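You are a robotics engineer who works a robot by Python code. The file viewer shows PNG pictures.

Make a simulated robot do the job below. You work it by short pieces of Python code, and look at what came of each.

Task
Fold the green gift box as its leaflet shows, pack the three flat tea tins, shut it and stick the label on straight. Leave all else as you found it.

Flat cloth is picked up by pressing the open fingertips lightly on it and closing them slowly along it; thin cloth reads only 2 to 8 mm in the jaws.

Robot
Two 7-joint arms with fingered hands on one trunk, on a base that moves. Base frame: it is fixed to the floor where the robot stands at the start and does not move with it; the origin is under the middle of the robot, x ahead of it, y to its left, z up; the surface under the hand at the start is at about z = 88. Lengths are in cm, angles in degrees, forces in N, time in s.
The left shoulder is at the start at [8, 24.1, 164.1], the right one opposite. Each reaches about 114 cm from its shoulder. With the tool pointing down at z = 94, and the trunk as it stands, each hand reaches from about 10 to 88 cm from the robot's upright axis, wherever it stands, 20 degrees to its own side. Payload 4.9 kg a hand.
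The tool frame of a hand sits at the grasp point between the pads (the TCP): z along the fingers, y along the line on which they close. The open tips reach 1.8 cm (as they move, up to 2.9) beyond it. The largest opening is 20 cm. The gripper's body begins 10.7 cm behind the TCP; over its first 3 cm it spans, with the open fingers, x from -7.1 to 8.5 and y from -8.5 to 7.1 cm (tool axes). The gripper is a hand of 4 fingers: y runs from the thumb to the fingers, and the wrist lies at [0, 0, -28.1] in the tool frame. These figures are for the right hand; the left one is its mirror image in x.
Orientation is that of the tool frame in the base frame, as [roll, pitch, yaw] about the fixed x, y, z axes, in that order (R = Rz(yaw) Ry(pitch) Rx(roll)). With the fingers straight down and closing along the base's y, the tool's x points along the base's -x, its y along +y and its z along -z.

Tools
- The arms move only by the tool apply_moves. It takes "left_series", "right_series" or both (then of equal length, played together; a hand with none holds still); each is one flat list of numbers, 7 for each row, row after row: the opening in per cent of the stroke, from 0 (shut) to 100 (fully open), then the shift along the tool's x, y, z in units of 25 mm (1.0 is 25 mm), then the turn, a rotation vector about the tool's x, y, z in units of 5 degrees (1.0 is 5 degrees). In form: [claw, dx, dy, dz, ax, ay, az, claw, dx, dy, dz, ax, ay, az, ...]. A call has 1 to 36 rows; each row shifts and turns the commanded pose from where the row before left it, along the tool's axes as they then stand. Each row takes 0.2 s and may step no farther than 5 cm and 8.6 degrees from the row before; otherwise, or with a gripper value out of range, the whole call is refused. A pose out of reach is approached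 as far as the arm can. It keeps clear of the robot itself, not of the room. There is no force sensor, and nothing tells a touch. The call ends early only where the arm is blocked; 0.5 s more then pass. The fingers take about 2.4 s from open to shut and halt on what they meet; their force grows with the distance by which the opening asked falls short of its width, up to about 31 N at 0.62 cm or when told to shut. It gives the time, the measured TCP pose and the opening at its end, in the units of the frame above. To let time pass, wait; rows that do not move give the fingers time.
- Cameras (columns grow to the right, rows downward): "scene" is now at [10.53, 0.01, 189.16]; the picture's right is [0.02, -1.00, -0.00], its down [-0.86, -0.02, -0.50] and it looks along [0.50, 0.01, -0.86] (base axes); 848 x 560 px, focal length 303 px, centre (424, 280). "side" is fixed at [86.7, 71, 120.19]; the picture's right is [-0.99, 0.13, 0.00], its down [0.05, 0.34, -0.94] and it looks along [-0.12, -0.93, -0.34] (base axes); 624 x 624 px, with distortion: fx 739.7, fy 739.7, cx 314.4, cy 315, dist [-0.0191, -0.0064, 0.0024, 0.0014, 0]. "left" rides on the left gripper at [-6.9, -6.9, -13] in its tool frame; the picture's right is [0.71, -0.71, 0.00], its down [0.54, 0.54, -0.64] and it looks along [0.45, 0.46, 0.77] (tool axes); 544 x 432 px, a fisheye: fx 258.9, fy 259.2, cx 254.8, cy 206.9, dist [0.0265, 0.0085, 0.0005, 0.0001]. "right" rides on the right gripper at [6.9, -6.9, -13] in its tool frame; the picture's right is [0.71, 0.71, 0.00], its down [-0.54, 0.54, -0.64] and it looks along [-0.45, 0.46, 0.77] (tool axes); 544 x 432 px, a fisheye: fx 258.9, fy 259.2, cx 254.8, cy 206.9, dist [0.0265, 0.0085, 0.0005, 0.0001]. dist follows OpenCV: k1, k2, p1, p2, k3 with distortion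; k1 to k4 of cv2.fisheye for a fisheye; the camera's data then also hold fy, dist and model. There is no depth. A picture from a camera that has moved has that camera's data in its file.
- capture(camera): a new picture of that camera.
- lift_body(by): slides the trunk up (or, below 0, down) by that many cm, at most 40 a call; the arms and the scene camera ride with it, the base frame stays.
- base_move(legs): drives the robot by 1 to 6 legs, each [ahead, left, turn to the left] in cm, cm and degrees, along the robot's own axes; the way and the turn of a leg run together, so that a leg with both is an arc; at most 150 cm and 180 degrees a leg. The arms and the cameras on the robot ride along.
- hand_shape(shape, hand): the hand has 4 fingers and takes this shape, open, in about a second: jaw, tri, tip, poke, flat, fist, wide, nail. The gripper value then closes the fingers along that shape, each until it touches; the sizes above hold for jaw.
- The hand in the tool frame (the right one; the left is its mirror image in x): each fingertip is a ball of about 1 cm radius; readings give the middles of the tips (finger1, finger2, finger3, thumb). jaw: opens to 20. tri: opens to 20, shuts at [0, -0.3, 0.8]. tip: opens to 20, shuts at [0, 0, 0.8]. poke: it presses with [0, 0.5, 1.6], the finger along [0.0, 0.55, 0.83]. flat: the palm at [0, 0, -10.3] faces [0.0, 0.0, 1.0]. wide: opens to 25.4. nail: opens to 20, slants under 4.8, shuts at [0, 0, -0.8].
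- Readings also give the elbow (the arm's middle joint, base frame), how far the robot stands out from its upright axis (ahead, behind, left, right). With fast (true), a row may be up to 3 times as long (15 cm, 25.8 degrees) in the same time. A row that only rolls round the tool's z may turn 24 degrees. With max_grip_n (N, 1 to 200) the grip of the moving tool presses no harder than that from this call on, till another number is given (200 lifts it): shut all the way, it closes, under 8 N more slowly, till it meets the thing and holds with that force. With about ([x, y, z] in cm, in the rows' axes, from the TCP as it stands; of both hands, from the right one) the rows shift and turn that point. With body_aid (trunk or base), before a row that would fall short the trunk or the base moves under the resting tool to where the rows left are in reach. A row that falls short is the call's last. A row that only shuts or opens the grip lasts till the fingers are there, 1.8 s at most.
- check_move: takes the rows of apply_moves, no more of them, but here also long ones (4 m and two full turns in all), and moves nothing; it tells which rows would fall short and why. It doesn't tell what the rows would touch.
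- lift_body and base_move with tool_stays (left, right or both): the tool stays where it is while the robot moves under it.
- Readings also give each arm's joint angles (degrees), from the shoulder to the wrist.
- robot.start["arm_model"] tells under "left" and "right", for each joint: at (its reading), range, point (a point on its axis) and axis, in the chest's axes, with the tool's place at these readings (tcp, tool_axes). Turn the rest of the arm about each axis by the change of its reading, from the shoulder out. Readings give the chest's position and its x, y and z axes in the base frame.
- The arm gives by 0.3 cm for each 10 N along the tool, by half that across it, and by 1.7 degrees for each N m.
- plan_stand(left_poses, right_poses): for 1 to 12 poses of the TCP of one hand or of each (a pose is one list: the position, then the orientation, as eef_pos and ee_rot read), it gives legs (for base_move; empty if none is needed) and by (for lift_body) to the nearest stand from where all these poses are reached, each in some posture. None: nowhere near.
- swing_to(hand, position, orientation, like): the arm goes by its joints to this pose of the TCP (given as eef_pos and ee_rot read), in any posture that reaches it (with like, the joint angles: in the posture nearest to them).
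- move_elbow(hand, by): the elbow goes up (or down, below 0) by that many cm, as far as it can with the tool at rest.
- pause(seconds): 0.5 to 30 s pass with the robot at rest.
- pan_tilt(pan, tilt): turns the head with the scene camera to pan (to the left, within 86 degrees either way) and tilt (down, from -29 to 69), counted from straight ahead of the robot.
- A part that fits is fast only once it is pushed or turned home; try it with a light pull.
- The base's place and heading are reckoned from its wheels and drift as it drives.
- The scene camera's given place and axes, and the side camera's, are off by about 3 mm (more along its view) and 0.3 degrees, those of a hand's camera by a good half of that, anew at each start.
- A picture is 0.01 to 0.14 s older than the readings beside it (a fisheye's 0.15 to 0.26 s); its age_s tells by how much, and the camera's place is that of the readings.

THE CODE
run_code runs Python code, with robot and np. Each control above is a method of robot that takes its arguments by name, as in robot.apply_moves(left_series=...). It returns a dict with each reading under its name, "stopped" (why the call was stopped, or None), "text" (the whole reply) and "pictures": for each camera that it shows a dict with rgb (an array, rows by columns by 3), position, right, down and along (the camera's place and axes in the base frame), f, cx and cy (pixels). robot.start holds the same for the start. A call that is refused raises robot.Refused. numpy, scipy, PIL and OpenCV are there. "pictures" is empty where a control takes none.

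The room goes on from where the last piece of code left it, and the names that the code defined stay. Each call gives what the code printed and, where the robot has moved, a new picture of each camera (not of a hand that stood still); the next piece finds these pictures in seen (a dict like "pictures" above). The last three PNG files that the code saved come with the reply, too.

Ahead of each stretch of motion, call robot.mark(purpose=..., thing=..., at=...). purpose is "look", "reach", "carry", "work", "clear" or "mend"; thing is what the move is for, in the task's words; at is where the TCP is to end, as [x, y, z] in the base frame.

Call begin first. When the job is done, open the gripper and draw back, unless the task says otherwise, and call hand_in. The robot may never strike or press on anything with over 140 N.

Request:
begin()

```text
The code runs in /workdir/runs/start0.
time_s: 0.0
left_eef_pos: [67.76, 24.47, 109.79]
left_ee_rot: [-180.0, -0.2, -179.9]
left_finger_gap: 19.99
left_shape: jaw
left_fingertips: [[-11.02, 0.09, 0.83], [0.08, 11.02, 0.88], [11.06, -0.03, 0.71], [-0.04, -11.02, 0.83]]
left_joint angles: [-6.8, 21.6, 9.4, 94.2, -3.8, -115.3, 86.4]
left_elbow: [28.07, 22.25, 124.14]
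right_eef_pos: [67.03, -36.51, 110.43]
right_ee_rot: [-179.9, -0.1, 180.0]
right_finger_gap: 19.97
right_shape: jaw
right_fingertips: [[10.89, -0.02, 0.76], [0.0, 10.97, 0.8], [-10.83, -0.02, 0.79], [0.0, -11.04, 0.84]]
right_joint angles: [41.4, 27.0, -40.1, 93.6, 18.6, -113.5, -86.8]
right_elbow: [27.03, -37.24, 125.98]
trunk travel left (down, up): [-65.9, 18.1]
robot x, y, heading: [-0.49, -0.37, -0.2]
stands out: [79.8, 30.0, 36.6, 48.6]
chest position: [0.71, -0.14, 164.09]
chest axes: [[1.0, 0.0, -0.0043], [0.0, 1.0, 0.0007], [0.0043, -0.0007, 1.0]]
head pan, tilt: [1.3, 59.6]
at 0 s; pictures: scene, right, left, side
```

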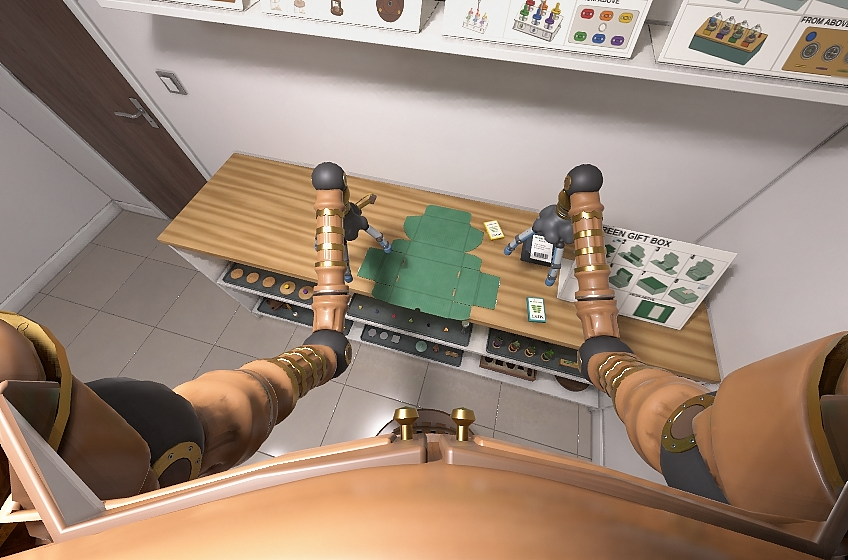

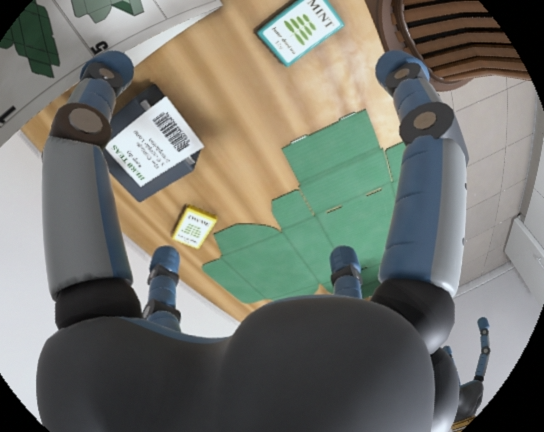

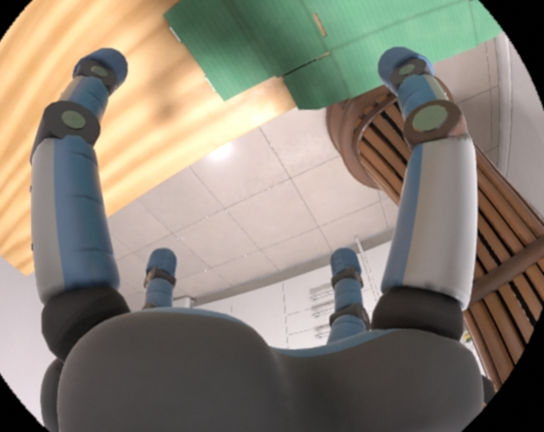

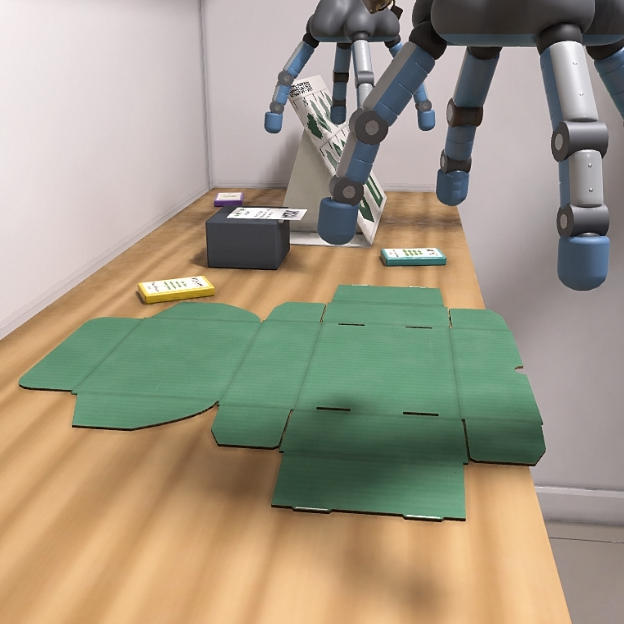

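```python
import numpy as np, cv2
from PIL import Image
print(robot.start.keys())
P=robot.start['pictures']
for k,v in P.items():
    print(k,{a:(b if a!='rgb' else b.shape) for a,b in v.items()})
print(robot.start['arm_model'])
print(robot.start['text'])
def crop(p,x0,y0,x1,y1,s,name):
    im=Image.fromarray(p['rgb'][y0:y1,x0:x1]).resize((int((x1-x0)*s),int((y1-y0)*s)),Image.BICUBIC); im.save(name)
crop(P['scene'],580,210,750,345,6,'a.png')
crop(P['scene'],330,170,600,350,4,'b.png')
```

```text
dict_keys(['stopped', 'text', 'time_s', 'left_eef_pos', 'left_ee_rot', 'left_finger_gap', 'left_shape', 'left_fingertips', 'left_joint angles', 'left_elbow', 'right_eef_pos', 'right_ee_rot', 'right_finger_gap', 'right_shape', 'right_fingertips', 'right_joint angles', 'right_elbow', 'trunk travel left (down, up)', 'robot x, y, heading', 'stands out', 'chest position', 'chest axes', 'head pan, tilt', 'pictures', 'arm_model'])
scene {'position': array([1.0530e+01, 1.0000e-02, 1.8916e+02]), 'right': array([ 2.270e-02, -9.997e-01, -8.000e-04]), 'down': array([-0.8642, -0.0192, -0.5028]), 'along': array([ 0.5026,  0.0121, -0.8644]), 'f': 303.3, 'cx': 424.0, 'cy': 280.0, 'age_s': 0.016, 'rgb': (560, 848, 3)}
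right {'position': array([ 60.13, -43.49, 123.16]), 'right': array([-0.7066,  0.7076,  0.    ]), 'down': array([0.5423, 0.5415, 0.6424]), 'along': array([ 0.4545,  0.4539, -0.7664]), 'f': 258.9, 'cx': 254.8, 'cy': 206.9, 'fy': 259.2, 'dist': array([0.0265, 0.0085, 0.0005, 0.0001]), 'model': 'fisheye', 'age_s': 0.208, 'rgb': (432, 544, 3)}
left {'position': array([ 74.64,  17.55, 122.6 ]), 'right': array([-0.7068, -0.7074,  0.0012]), 'down': array([-0.5405,  0.5411,  0.6443]), 'along': array([-0.4564,  0.4547, -0.7648]), 'f': 258.9, 'cx': 254.8, 'cy': 206.9, 'fy': 259.2, 'dist': array([0.0265, 0.0085, 0.0005, 0.0001]), 'model': 'fisheye', 'age_s': 0.241, 'rgb': (432, 544, 3)}
side {'position': array([ 86.7 ,  71.  , 120.19]), 'right': array([-0.9913,  0.1318,  0.    ]), 'down': array([ 0.0451,  0.3392, -0.9396]), 'along': array([-0.1239, -0.9314, -0.3422]), 'f': 739.7, 'cx': 314.4, 'cy': 315.0, 'fy': 739.7, 'dist': array([-0.0191, -0.0064,  0.0024,  0.0014,  0.    ]), 'model': 'radial', 'age_s': 0.026, 'rgb': (624, 624, 3)}
{'left': {'at': [-6.81, 21.62, 9.44, 94.2, -3.83, -115.32, 86.36], 'range': [[-107.0, 107.0], [-66.0, 124.0], [-147.0, 147.0], [2.0, 147.0], [-164.0, 164.0], [-115.0, 115.0], [-172.0, 172.0]], 'point': [[7.25, 24.22, 11.06], [7.3, 24.21, 0.03], [12.26, 23.62, -12.42], [27.68, 22.45, -39.95], [41.36, 23.05, -37.94], [66.59, 24.67, -25.74], [66.64, 24.66, -32.74]], 'axis': [[-0.0043, 0.0007, 1.0], [-0.1185, -0.993, 0.0002], [-0.3698, 0.0443, 0.9281], [0.0343, -0.9975, 0.0613], [-0.8989, -0.0576, -0.4343], [0.0634, -0.998, 0.0012], [-0.0075, 0.0007, 1.0]], 'slides': [False, False, False, False, False, False, False], 'tcp': [66.8, 24.65, -53.81], 'tool_axes': [[-1.0, 0.0, -0.0075], [0.0, 1.0, -0.0007], [0.0075, -0.0007, -1.0]]}, 'right': {'at': [41.36, 26.95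, -40.11, 93.58, 18.56, -113.51, -86.79], 'range': [[-107.0, 107.0], [-66.0, 124.0], [-147.0, 147.0], [2.0, 147.0], [-164.0, 164.0], [-115.0, 115.0], [-172.0, 172.0]], 'point': [[7.25, -23.97, 11.09], [7.3, -23.98, 0.06], [11.91, -28.0, -11.87], [26.55, -37.26, -38.27], [40.27, -37.81, -36.5], [65.89, -36.35, -25.11], [65.94, -36.36, -32.11]], 'axis': [[0.0043, -0.0007, -1.0], [-0.6608, -0.7505, -0.0023], [0.344, -0.3002, -0.8897], [-0.0757, -0.9533, 0.2924], [0.9126, 0.0519, 0.4056], [0.0562, -0.9984, 0.0015], [0.0074, -0.0011, -1.0]], 'slides': [False, False, False, False, False, False, False], 'tcp': [66.1, -36.38, -53.19], 'tool_axes': [[-1.0, -0.0002, -0.0074], [-0.0002, 1.0, -0.0011], [0.0074, -0.0011, -1.0]]}}
time_s: 0.0
left_eef_pos: [67.76, 24.47, 109.79]
left_ee_rot: [-180.0, -0.2, -179.9]
left_finger_gap: 19.99
left_shape: jaw
left_fingertips: [[-11.02, 0.09, 0.83], [0.08, 11.02, 0.88], [11.06, -0.03, 0.71], [-0.04, -11.02, 0.83]]
left_joint angles: [-6.8, 21.6, 9.4, 94.2, -3.8, -115.3, 86.4]
left_elbow: [28.07, 22.25, 124.14]
right_eef_pos: [67.03, -36.51, 110.43]
right_ee_rot: [-179.9, -0.1, 180.0]
right_finger_gap: 19.97
right_shape: jaw
right_fingertips: [[10.89, -0.02, 0.76], [0.0, 10.97, 0.8], [-10.83, -0.02, 0.79], [0.0, -11.04, 0.84]]
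right_joint angles: [41.4, 27.0, -40.1, 93.6, 18.6, -113.5, -86.8]
right_elbow: [27.03, -37.24, 125.98]
trunk travel left (down, up): [-65.9, 18.1]
robot x, y, heading: [-0.49, -0.37, -0.2]
stands out: [79.8, 30.0, 36.6, 48.6]
chest position: [0.71, -0.14, 164.09]
chest axes: [[1.0, 0.0, -0.0043], [0.0, 1.0, 0.0007], [0.0043, -0.0007, 1.0]]
head pan, tilt: [1.3, 59.6]
at 0 s; pictures: a.png, b.png
```

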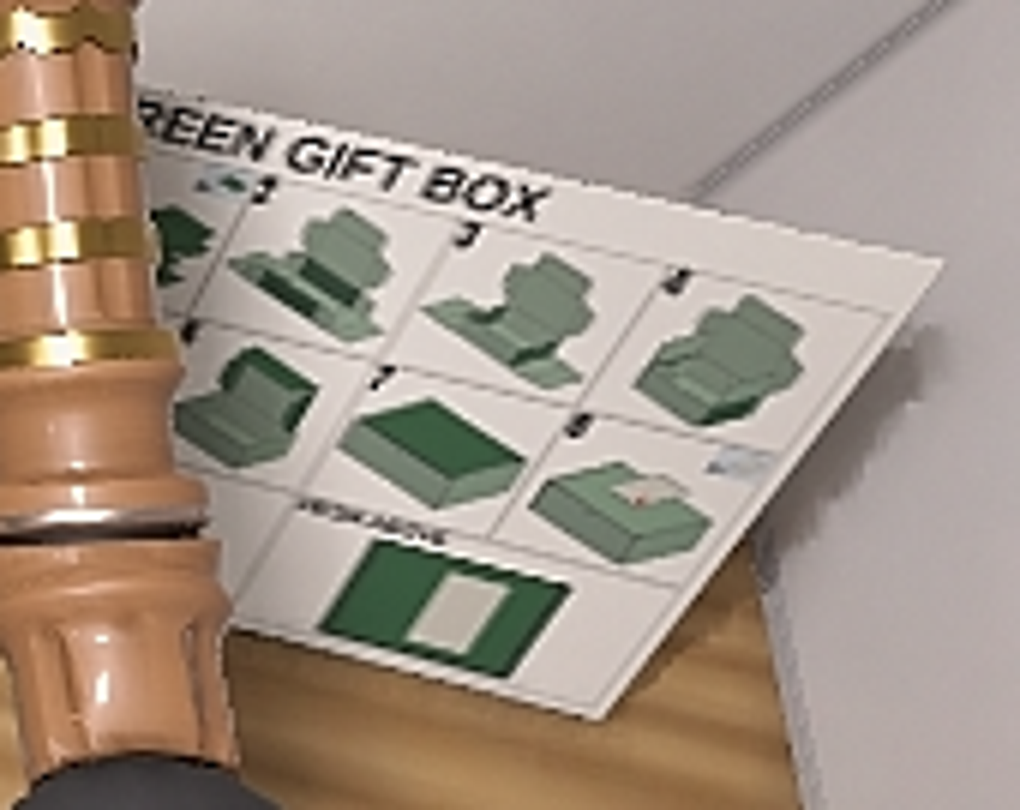

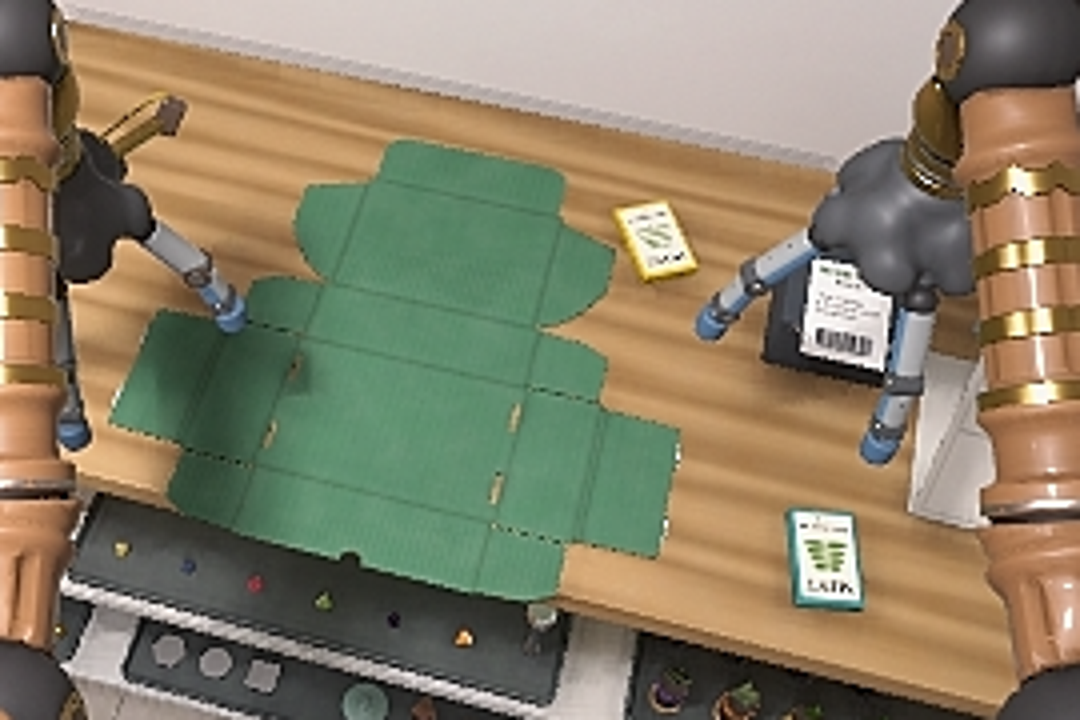

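```python
def proj(p,X):
    X=np.atleast_2d(np.array(X,float))
    d=X-p['position']
    x=d@p['right']; y=d@p['down']; z=d@p['along']
    m=p.get('model')
    fy=p.get('fy',p['f'])
    if m=='fisheye':
        r=np.hypot(x,y)+1e-12; th=np.arctan2(r,z); k=p['dist']
        thd=th*(1+k[0]*th**2+k[1]*th**4+k[2]*th**6+k[3]*th**8)
        return np.stack([p['cx']+p['f']*thd*x/r,p['cy']+fy*thd*y/r],1)
    zz=np.where(z>1e-3,z,1e-3)
    a=x/zz;b=y/zz
    if m=='radial':
        k1,k2,p1,p2,k3=p['dist']; r2=np.minimum(a*a+b*b,1.5)
        g=1+k1*r2+k2*r2**2+k3*r2**3
        a,b=a*g+2*p1*a*b+p2*(r2+2*a*a), b*g+p1*(r2+2*b*b)+2*p2*a*b
    return np.stack([p['cx']+p['f']*a,p['cy']+fy*b],1)
def ray(p,uv):
    u,v=uv; fy=p.get('fy',p['f']); m=p.get('model')
    a=(u-p['cx'])/p['f']; b=(v-p['cy'])/fy
    if m=='fisheye':
        thd=np.hypot(a,b)+1e-12; th=thd;k=p['dist']
        for i in range(20): th=thd/(1+k[0]*th**2+k[1]*th**4+k[2]*th**6+k[3]*th**8)
        d=np.array([np.sin(th)*a/thd,np.sin(th)*b/thd,np.cos(th)])
    else:
        if m=='radial':
            q=cv2.undistortPoints(np.array([[[u,v]]],float),np.array([[p['f'],0,p['cx']],[0,fy,p['cy']],[0,0,1]]),np.array(p['dist']))[0,0]; a,b=q
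        d=np.array([a,b,1.])
    d=d[0]*p['right']+d[1]*p['down']+d[2]*p['along']
    return d/np.linalg.norm(d)
def onz(p,uv,z):
    d=ray(p,uv); t=(z-p['position'][2])/d[2]; return p['position']+t*d
def tri(obs):
    A=np.zeros((3,3));b=np.zeros(3)
    for p,uv in obs:
        d=ray(p,uv);M=np.eye(3)-np.outer(d,d);A+=M;b+=M@p['position']
    X=np.linalg.solve(A,b)
    return X,[float(np.linalg.norm(proj(p,X)[0]-uv)) for p,uv in obs]
def rect(p,O,ex,ey,xr,yr,s,name=None,grid=5):
    # image right = ex, image up = ey
    xs=np.arange(xr[0],xr[1],1/s); ys=np.arange(yr[1],yr[0],-1/s)
    XX,YY=np.meshgrid(xs,ys)
    X=np.array(O,float)+XX.reshape(-1,1)*np.array(ex)+YY.reshape(-1,1)*np.array(ey)
    uv=proj(p,X).reshape(XX.shape+(2,)).astype(np.float32)
    im=cv2.remap(p['rgb'],uv[...,0],uv[...,1],cv2.INTER_CUBIC)
    if grid:
        im=np.ascontiguousarray(im)
        for gx in np.arange(np.ceil(xr[0]/grid)*grid,xr[1],grid):
            c=int(round((gx-xr[0])*s)); cv2.putText(im,'%g'%gx,(c+2,12),0,0.4,(255,0,0),1)
            for gy in np.arange(np.ceil(yr[0]/grid)*grid,yr[1],grid):
                r=int(round((yr[1]-gy)*s)); cv2.drawMarker(im,(c,r),(255,0,0),cv2.MARKER_CROSS,7,1)
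        for gy in np.arange(np.ceil(yr[0]/grid)*grid,yr[1],grid):
            r=int(round((yr[1]-gy)*s)); cv2.putText(im,'%g'%gy,(2,r-2),0,0.4,(255,0,0),1)
    if name: Image.fromarray(im).save(name)
    return im
rect(P['scene'],[0,0,88],[0,-1,0],[1,0,0],(-40,110),(30,110),8,'a.png',10)
rect(P['side'],[0,0,88],[0,-1,0],[1,0,0],(-30,45),(45,105),16,'b.png')
rect(P['right'],[0,0,88],[0,-1,0],[1,0,0],(-30,60),(45,105),14,'c.png')
```

```text
at 0 s; pictures: a.png, b.png, c.png
```

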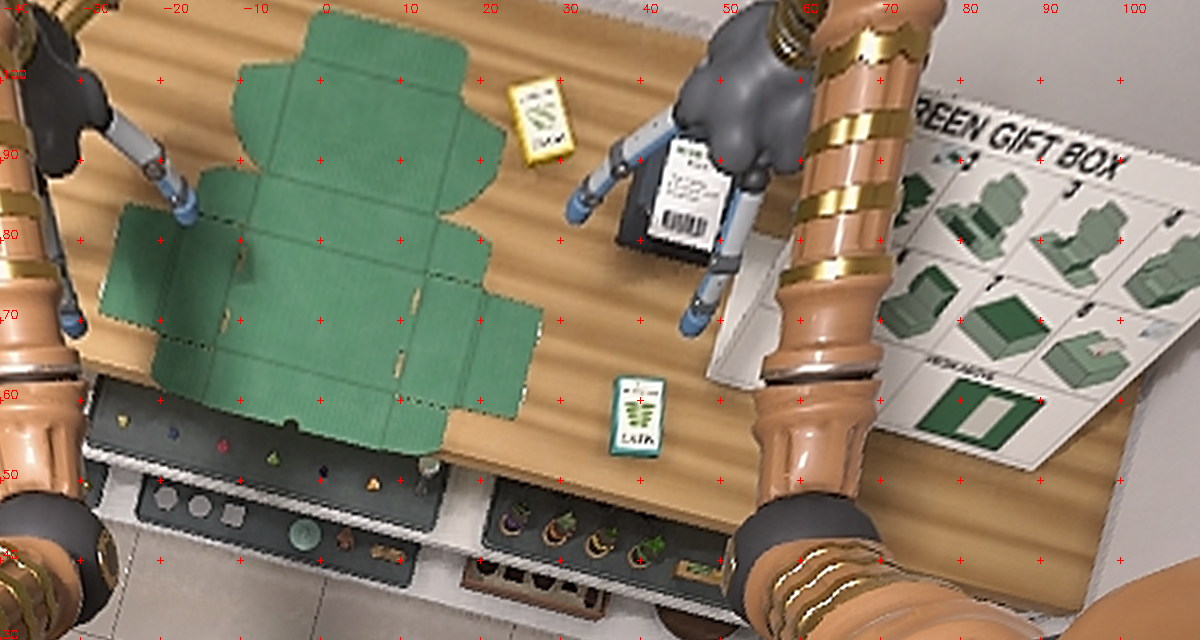

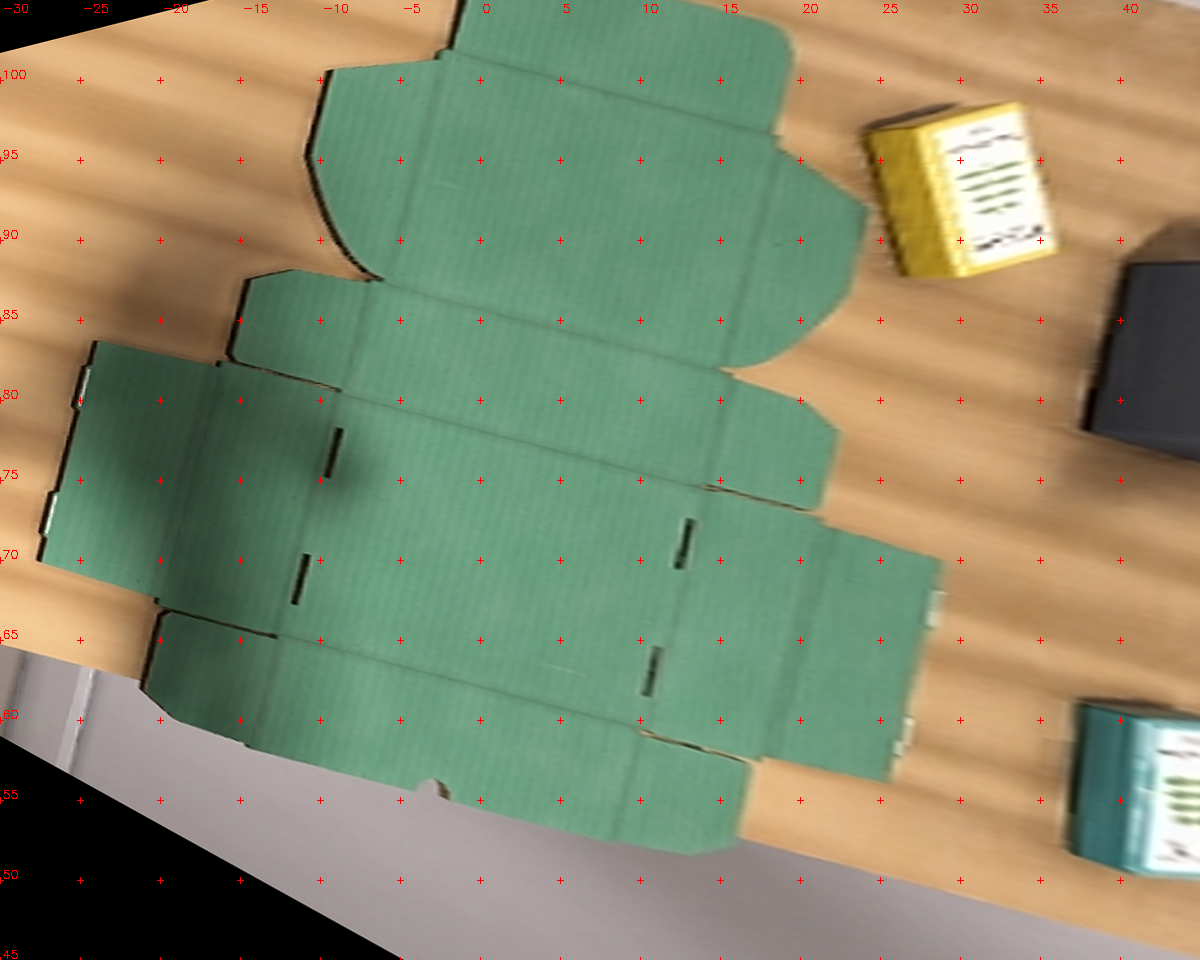

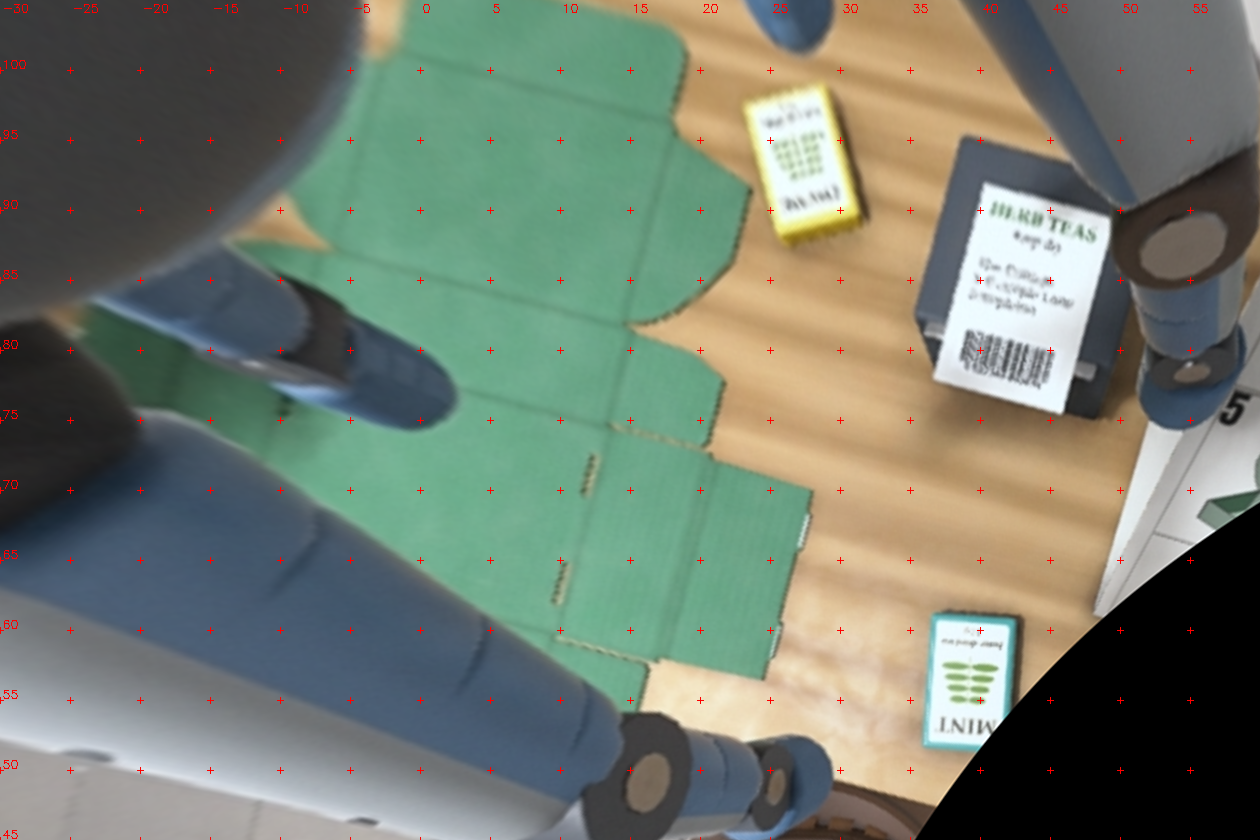

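```python
def cap(c,n=1):
    ps=[robot.capture(camera=c)['pictures'][c] for i in range(n)]
    p=dict(ps[-1]); 
    if n>1: p['rgb']=np.mean([q['rgb'].astype(float) for q in ps],0).round().astype(np.uint8)
    return p
S0={c:cap(c,4) for c in ['scene','side','left','right']}
def zoom(p,x0,y0,x1,y1,s,name=None,step=20):
    im=cv2.resize(p['rgb'][y0:y1,x0:x1],None,fx=s,fy=s,interpolation=cv2.INTER_CUBIC)
    im=np.ascontiguousarray(im)
    if step:
        for u in range((x0//step+1)*step,x1,step):
            c=int((u-x0+.5)*s); cv2.line(im,(c,0),(c,6),(255,0,0),1); cv2.putText(im,str(u),(c-12,18),0,0.4,(255,0,0),1)
        for v in range((y0//step+1)*step,y1,step):
            r=int((v-y0+.5)*s); cv2.line(im,(0,r),(6,r),(255,0,0),1); cv2.putText(im,str(v),(8,r+4),0,0.4,(255,0,0),1)
    if name: Image.fromarray(im).save(name)
    return im
zoom(S0['side'],180,60,470,290,4,'a.png')
zoom(S0['side'],0,270,624,540,2.2,'b.png')
zoom(S0['right'],0,0,300,260,4,'c.png')
```

```text
at 0 s; pictures: a.png, b.png, c.png
```

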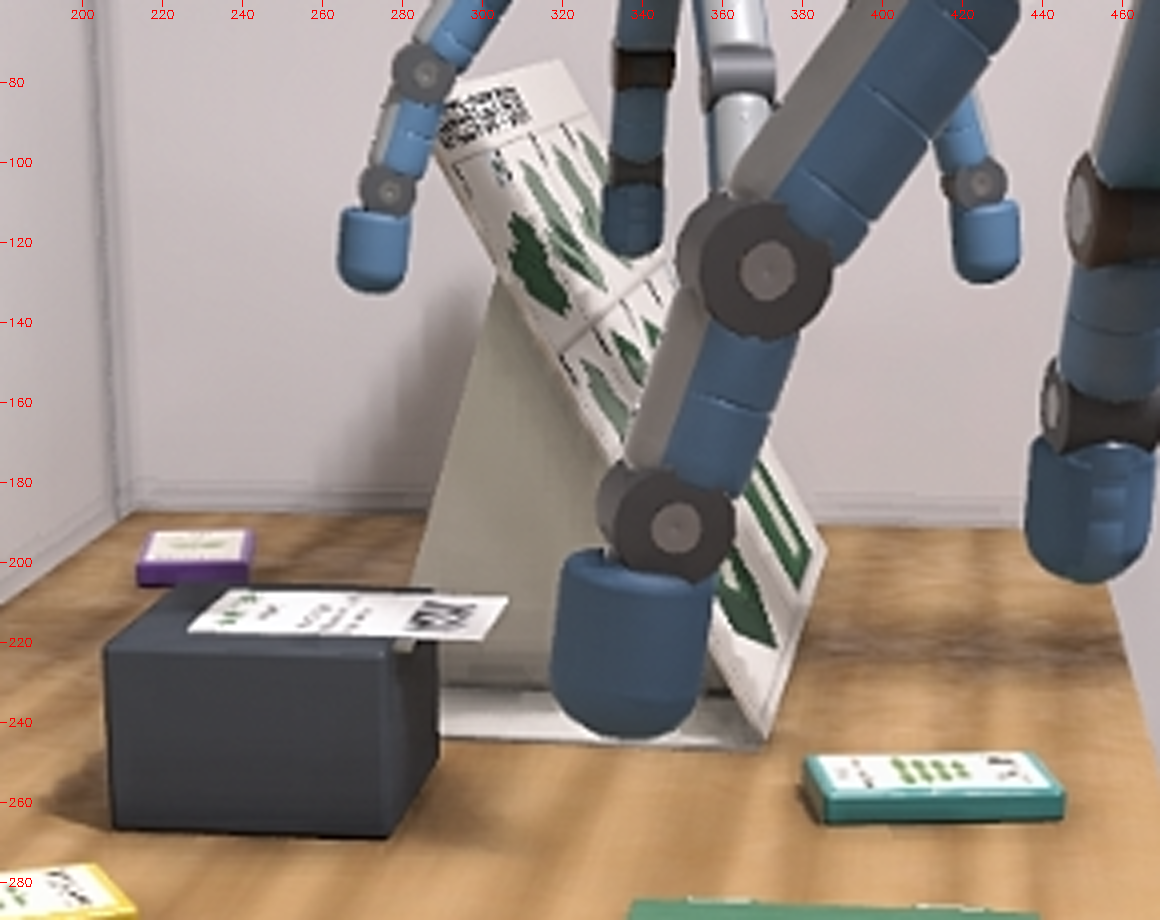

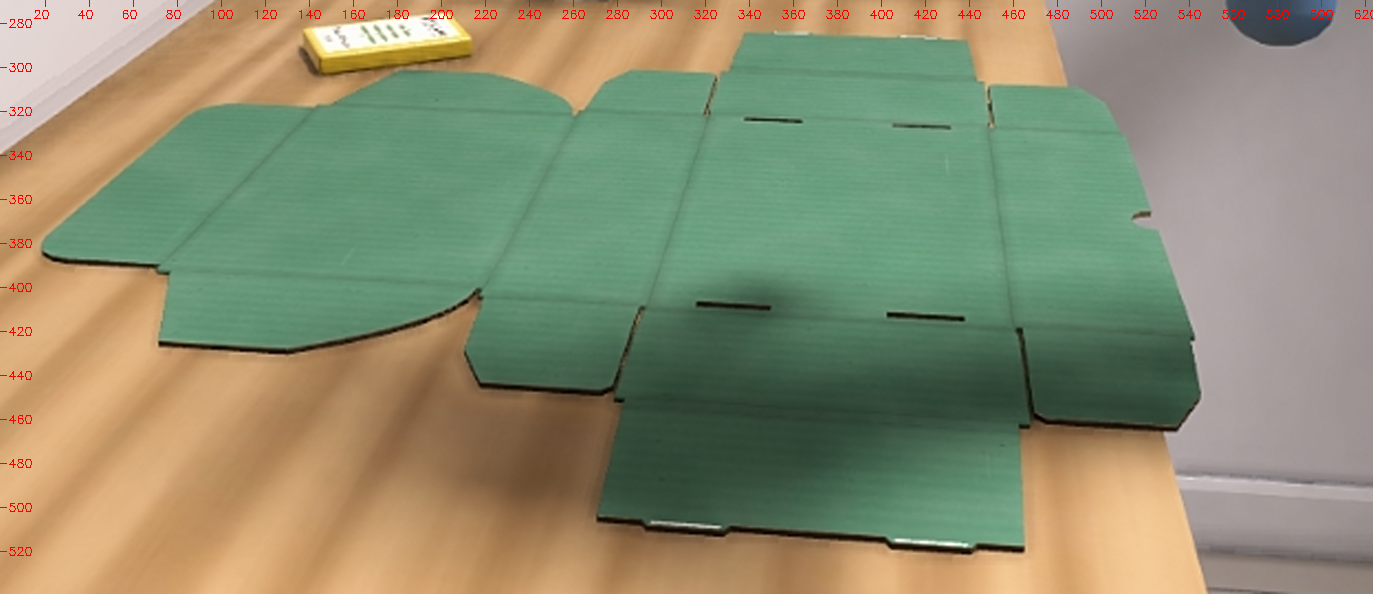

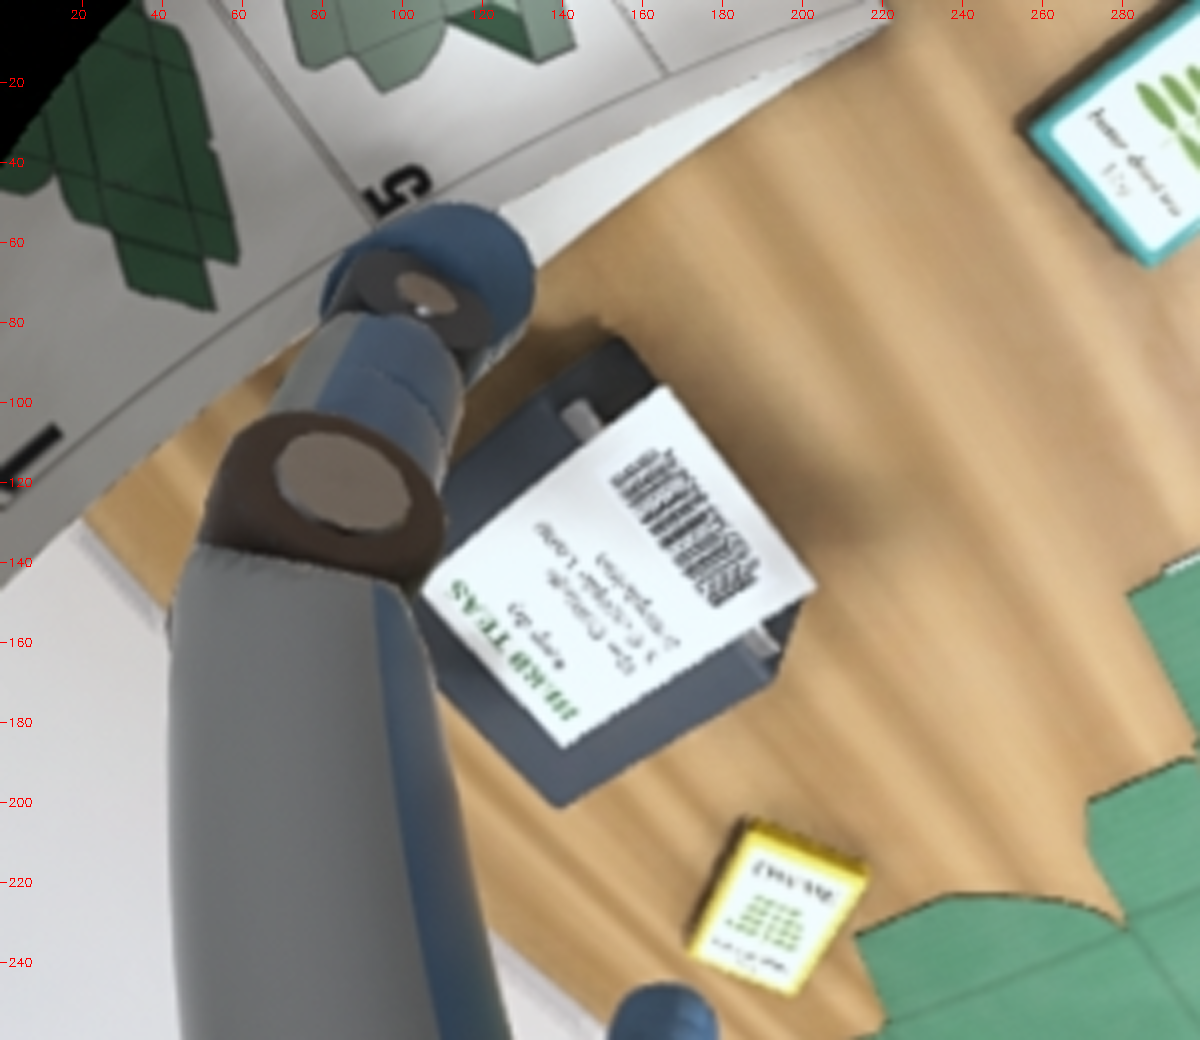

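```python
def frame(O,yaw):
    a=np.radians(yaw); ev=np.array([np.cos(a),np.sin(a),0]); eu=np.array([np.sin(a),-np.cos(a),0])
    return np.array(O,float),eu,ev
O,eu,ev=frame([69.8,0.3,88.0],-14.3)
rect(S0['side'],O+[0,0,.2],eu,ev,(-30,30),(-17,38),20,'a.png')
rect(S0['scene'],O+[0,0,.2],eu,ev,(-30,30),(-17,38),20,'b.png')
a=rect(S0['right'],O+[0,0,.2],eu,ev,(0,30),(-17,38),20)
b=rect(S0['left'],O+[0,0,.2],eu,ev,(-30,0),(-17,38),20)
Image.fromarray(np.hstack([b,a])).save('c.png')
```

```text
at 0 s; pictures: a.png, b.png, c.png
```

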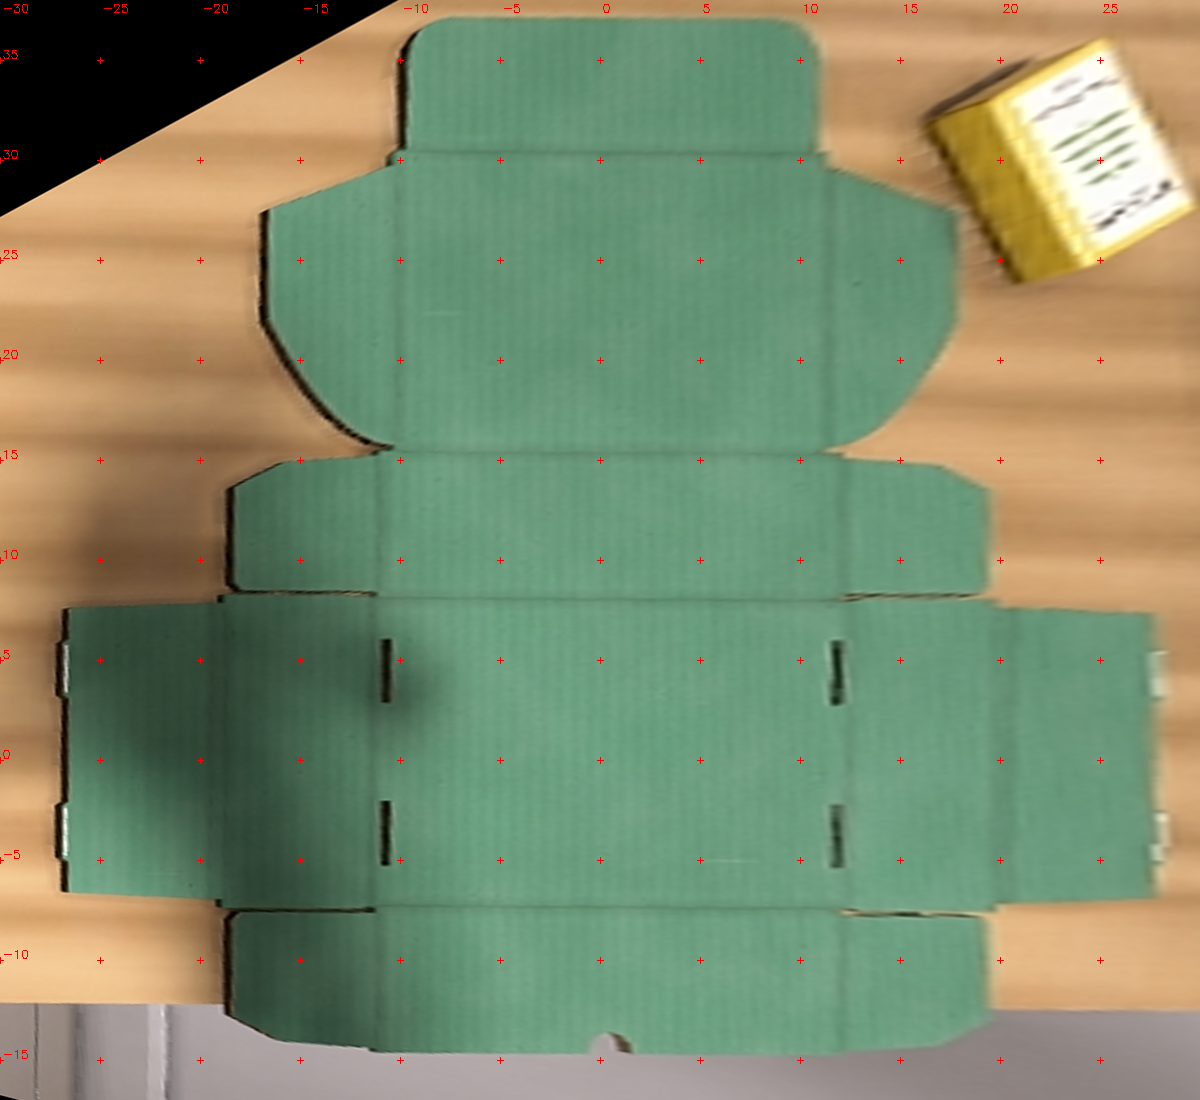

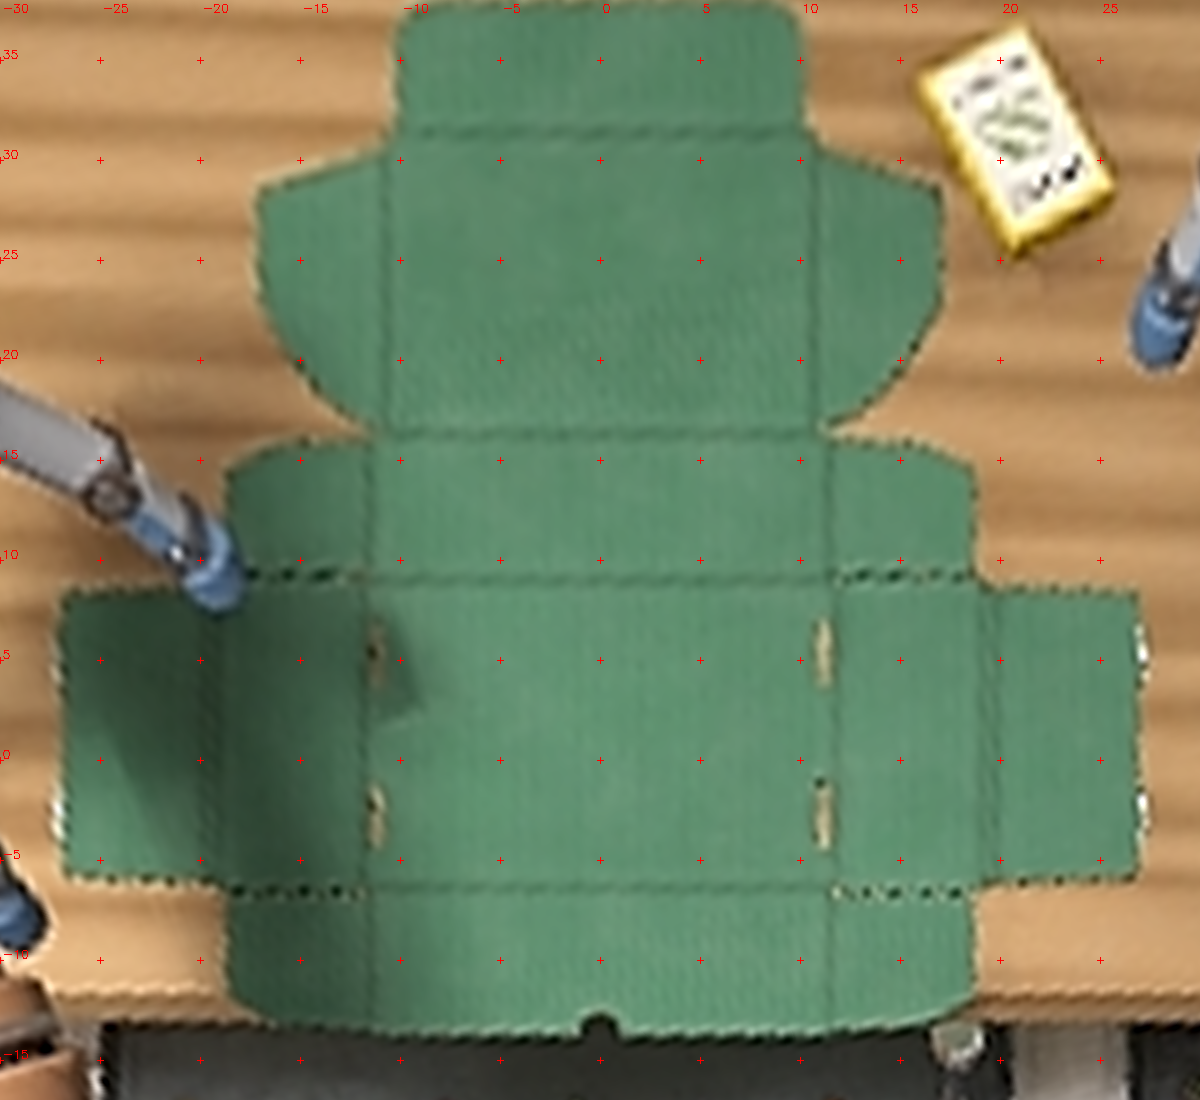

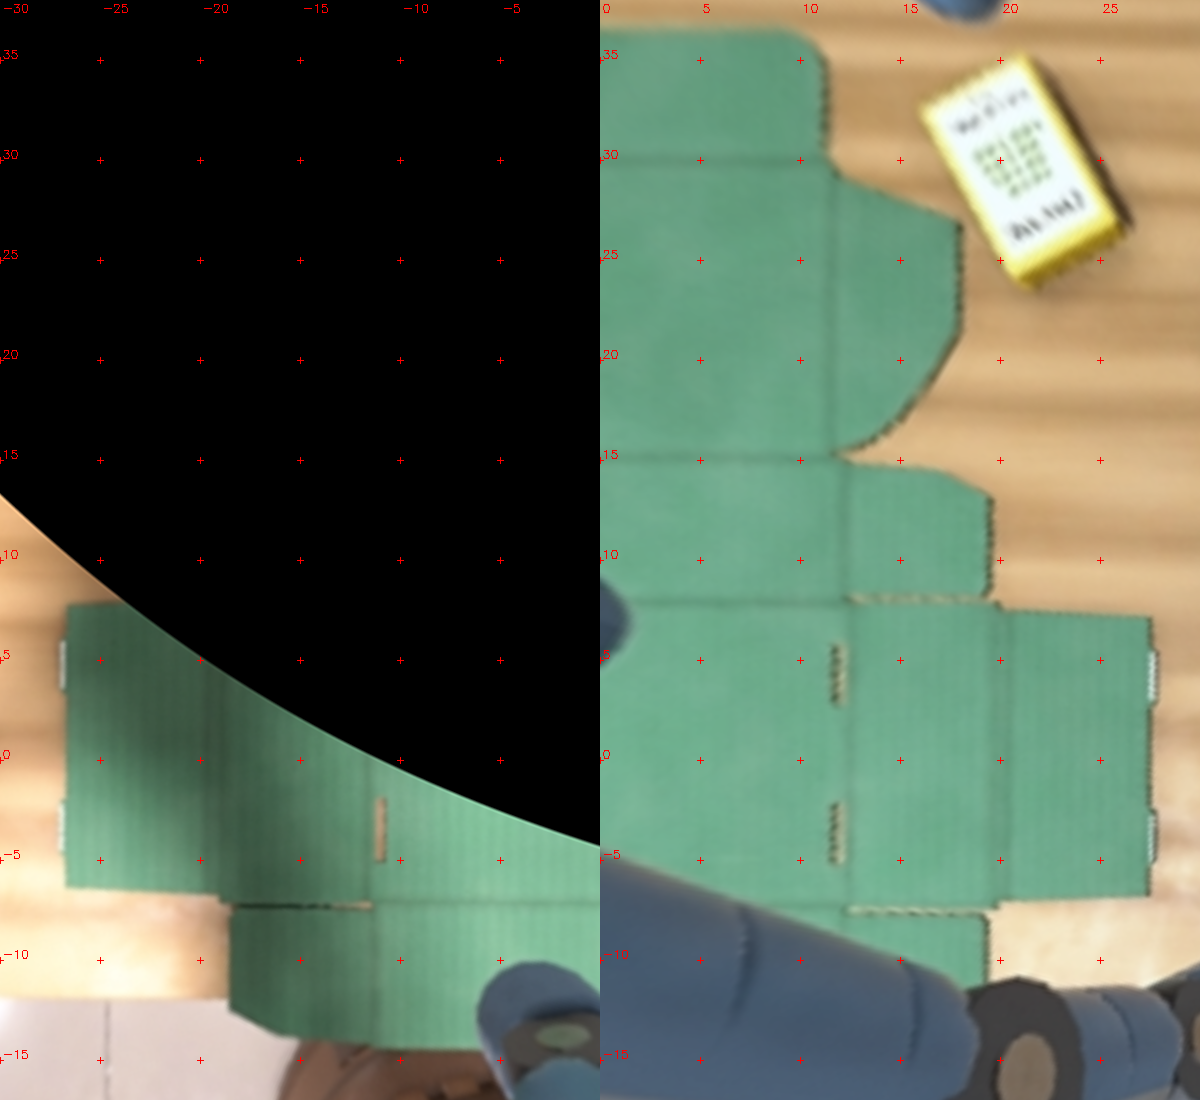

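```python
sc,sd=S0['scene'],S0['side']
print('leaf TR',tri([(sc,(737,253)),(sd,(318.5,74))]))
print('leaf BR',tri([(sc,(680,329.5)),(sd,(386,196))]))
print('leaf BL',tri([(S0['right'],(222,6)),(sd,(371,244))]))
def tob(X,O_=None):
    d=np.array(X)-(O if O_ is None else O_); return np.array([d@eu,d@ev,X[2]]).round(2)
O,eu,ev=frame(O+0.5*eu+0.3*ev,-14.4); print(O)
for n,uv,z in [('purple bl',(213.5,205.5),88),('purple br',(241,205),88),('purple far l',(217,192),90),('purple far r',(243,192),90),('table far corner',(212,187),88),('table back edge',(0,338),88),('tbl front',(547,620),88),('tbl front far',(456,192),88),('disp bl',(208,266.5),88),('disp br',(276,268),88),('disp far',(289,249),88),('stand',(289,244),88)]:
    X=onz(sd,uv,z); print(n,X.round(1),tob(X))
for n,uv in [('tbl left front',(157,239)),('tbl left back',(233,152)),('tbl right front',(720,381))]:
    X=onz(sc,uv,88); print(n,X.round(1),tob(X))
zoom(sc,0,0,848,260,1.6,'a.png',50)
from scipy.spatial.transform import Rotation as Rot
from scipy.optimize import least_squares
AM=robot.start['arm_model']
def fk_chest(h,q,allpts=False):
    m=AM[h]; R=np.eye(3); t=np.zeros(3); pts=[]
    for i in range(7):
        p=np.array(m['point'][i]); a=np.array(m['axis'][i]); a=a/np.linalg.norm(a)
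        pts.append(R@p+t)
        Ri=Rot.from_rotvec(a*np.radians(q[i]-m['at'][i])).as_matrix()
        t=t+R@(p-Ri@p); R=R@Ri
    tcp=R@np.array(m['tcp'])+t; Rt=R@np.array(m['tool_axes']).T
    return (tcp,Rt,pts) if allpts else (tcp,Rt)
import inspect
print([m for m in dir(robot) if not m.startswith('_')])
```

```text
leaf TR (array([ 64.51559537, -91.55496732, 115.04523502]), [1.4007574784148817, 1.8535087669695316])
leaf BR (array([ 50.12056346, -87.49973148,  89.43180636]), [1.4638859489390066, 2.2104916980391693])
leaf BL (array([ 61.26226432, -47.86710003,  88.79609731]), [0.018868337477566575, 0.07583251055927054])
[69.96720521 -0.25860757 88.        ]
purple bl [ 87.5 -87.7  88. ] [80.36 38.72 88.  ]
purple br [ 81.6 -87.4  88. ] [81.54 32.94 88.  ]
purple far l [ 86.6 -92.6  90. ] [85.29 39.08 90.  ]
purple far r [ 80.9 -91.8  90. ] [85.92 33.37 90.  ]
table far corner [  87.8 -110.2   88. ] [102.09  44.58  88.  ]
table back edge [112.8 -13.8  88. ] [ 2.42 44.86 88.  ]
tbl front [68.3 37.9 88. ] [-36.58 -11.12  88.  ]
tbl front far [ 31. -96.  88.] [102.42 -13.98  88.  ]
disp bl [ 88.5 -40.6  88. ] [34.5  28.02 88.  ]
disp br [ 78.1 -38.4  88. ] [34.9  17.38 88.  ]
disp far [ 75.  -49.4  88. ] [46.37 17.1  88.  ]
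stand [ 74.7 -52.8  88. ] [49.68 17.61 88.  ]
tbl left front [ 86.7 113.8  88. ] [-114.61  -12.11   88.  ]
tbl left back [142.9 100.9  88. ] [-116.1    45.53   88.  ]
tbl right front [ 33.7 -95.   88. ] [100.78 -11.52  88.  ]
['Refused', 'start']
at 0 s; pictures: a.png
```

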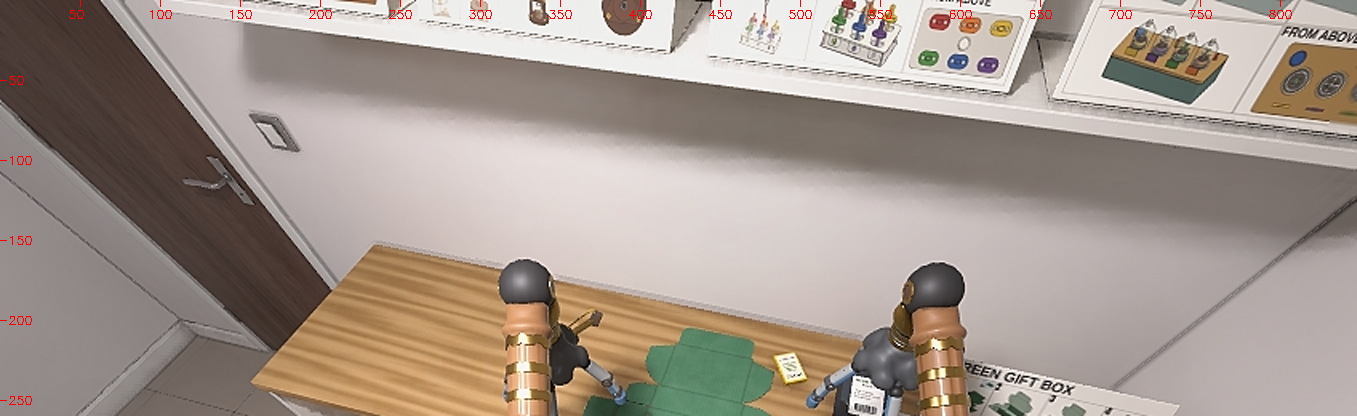

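```python
def pose(r,h):
    return np.array(r[h+'_eef_pos']),Rot.from_euler('xyz',r[h+'_ee_rot'],degrees=True).as_matrix()
def onplane(p,uv,X0,n):
    d=ray(p,uv); t=((np.array(X0)-p['position'])@n)/(d@n); return p['position']+t*d
pL,RL=pose(robot.start,'left')
for uv in [(338,243),(338,228),(348.5,191),(371.5,127.5),(428,36)]:
    X=onplane(sd,uv,pL+[0,1.0 if uv[1]<200 else 0,0],RL[:,1]); print(uv,(RL.T@(X-pL)).round(2))
for h in ['left','right']:
    p,R=pose(robot.start,h)
    print(h,proj(sd,p+np.array(robot.start[h+'_fingertips'])@R.T).round(1))
zoom(sd,250,0,624,310,3.2,'a.png')
zoom(sc,300,150,420,300,7,'b.png')
```

```text
(338, 243) [-11.2   0.    1.7]
(338, 228) [-11.21  -0.     0.7 ]
(348.5, 191) [-10.73   1.    -1.89]
(371.5, 127.5) [-9.35  1.   -5.77]
(428, 36) [ -6.04   1.   -11.05]
left [[341.1 230.2]
 [581.3 271.9]
 [656.3 217.7]
 [452.  193.8]]
right [[425.1 123.2]
 [366.6 132.9]
 [276.4 125.6]
 [339.  117.8]]
at 0 s; pictures: a.png, b.png
```

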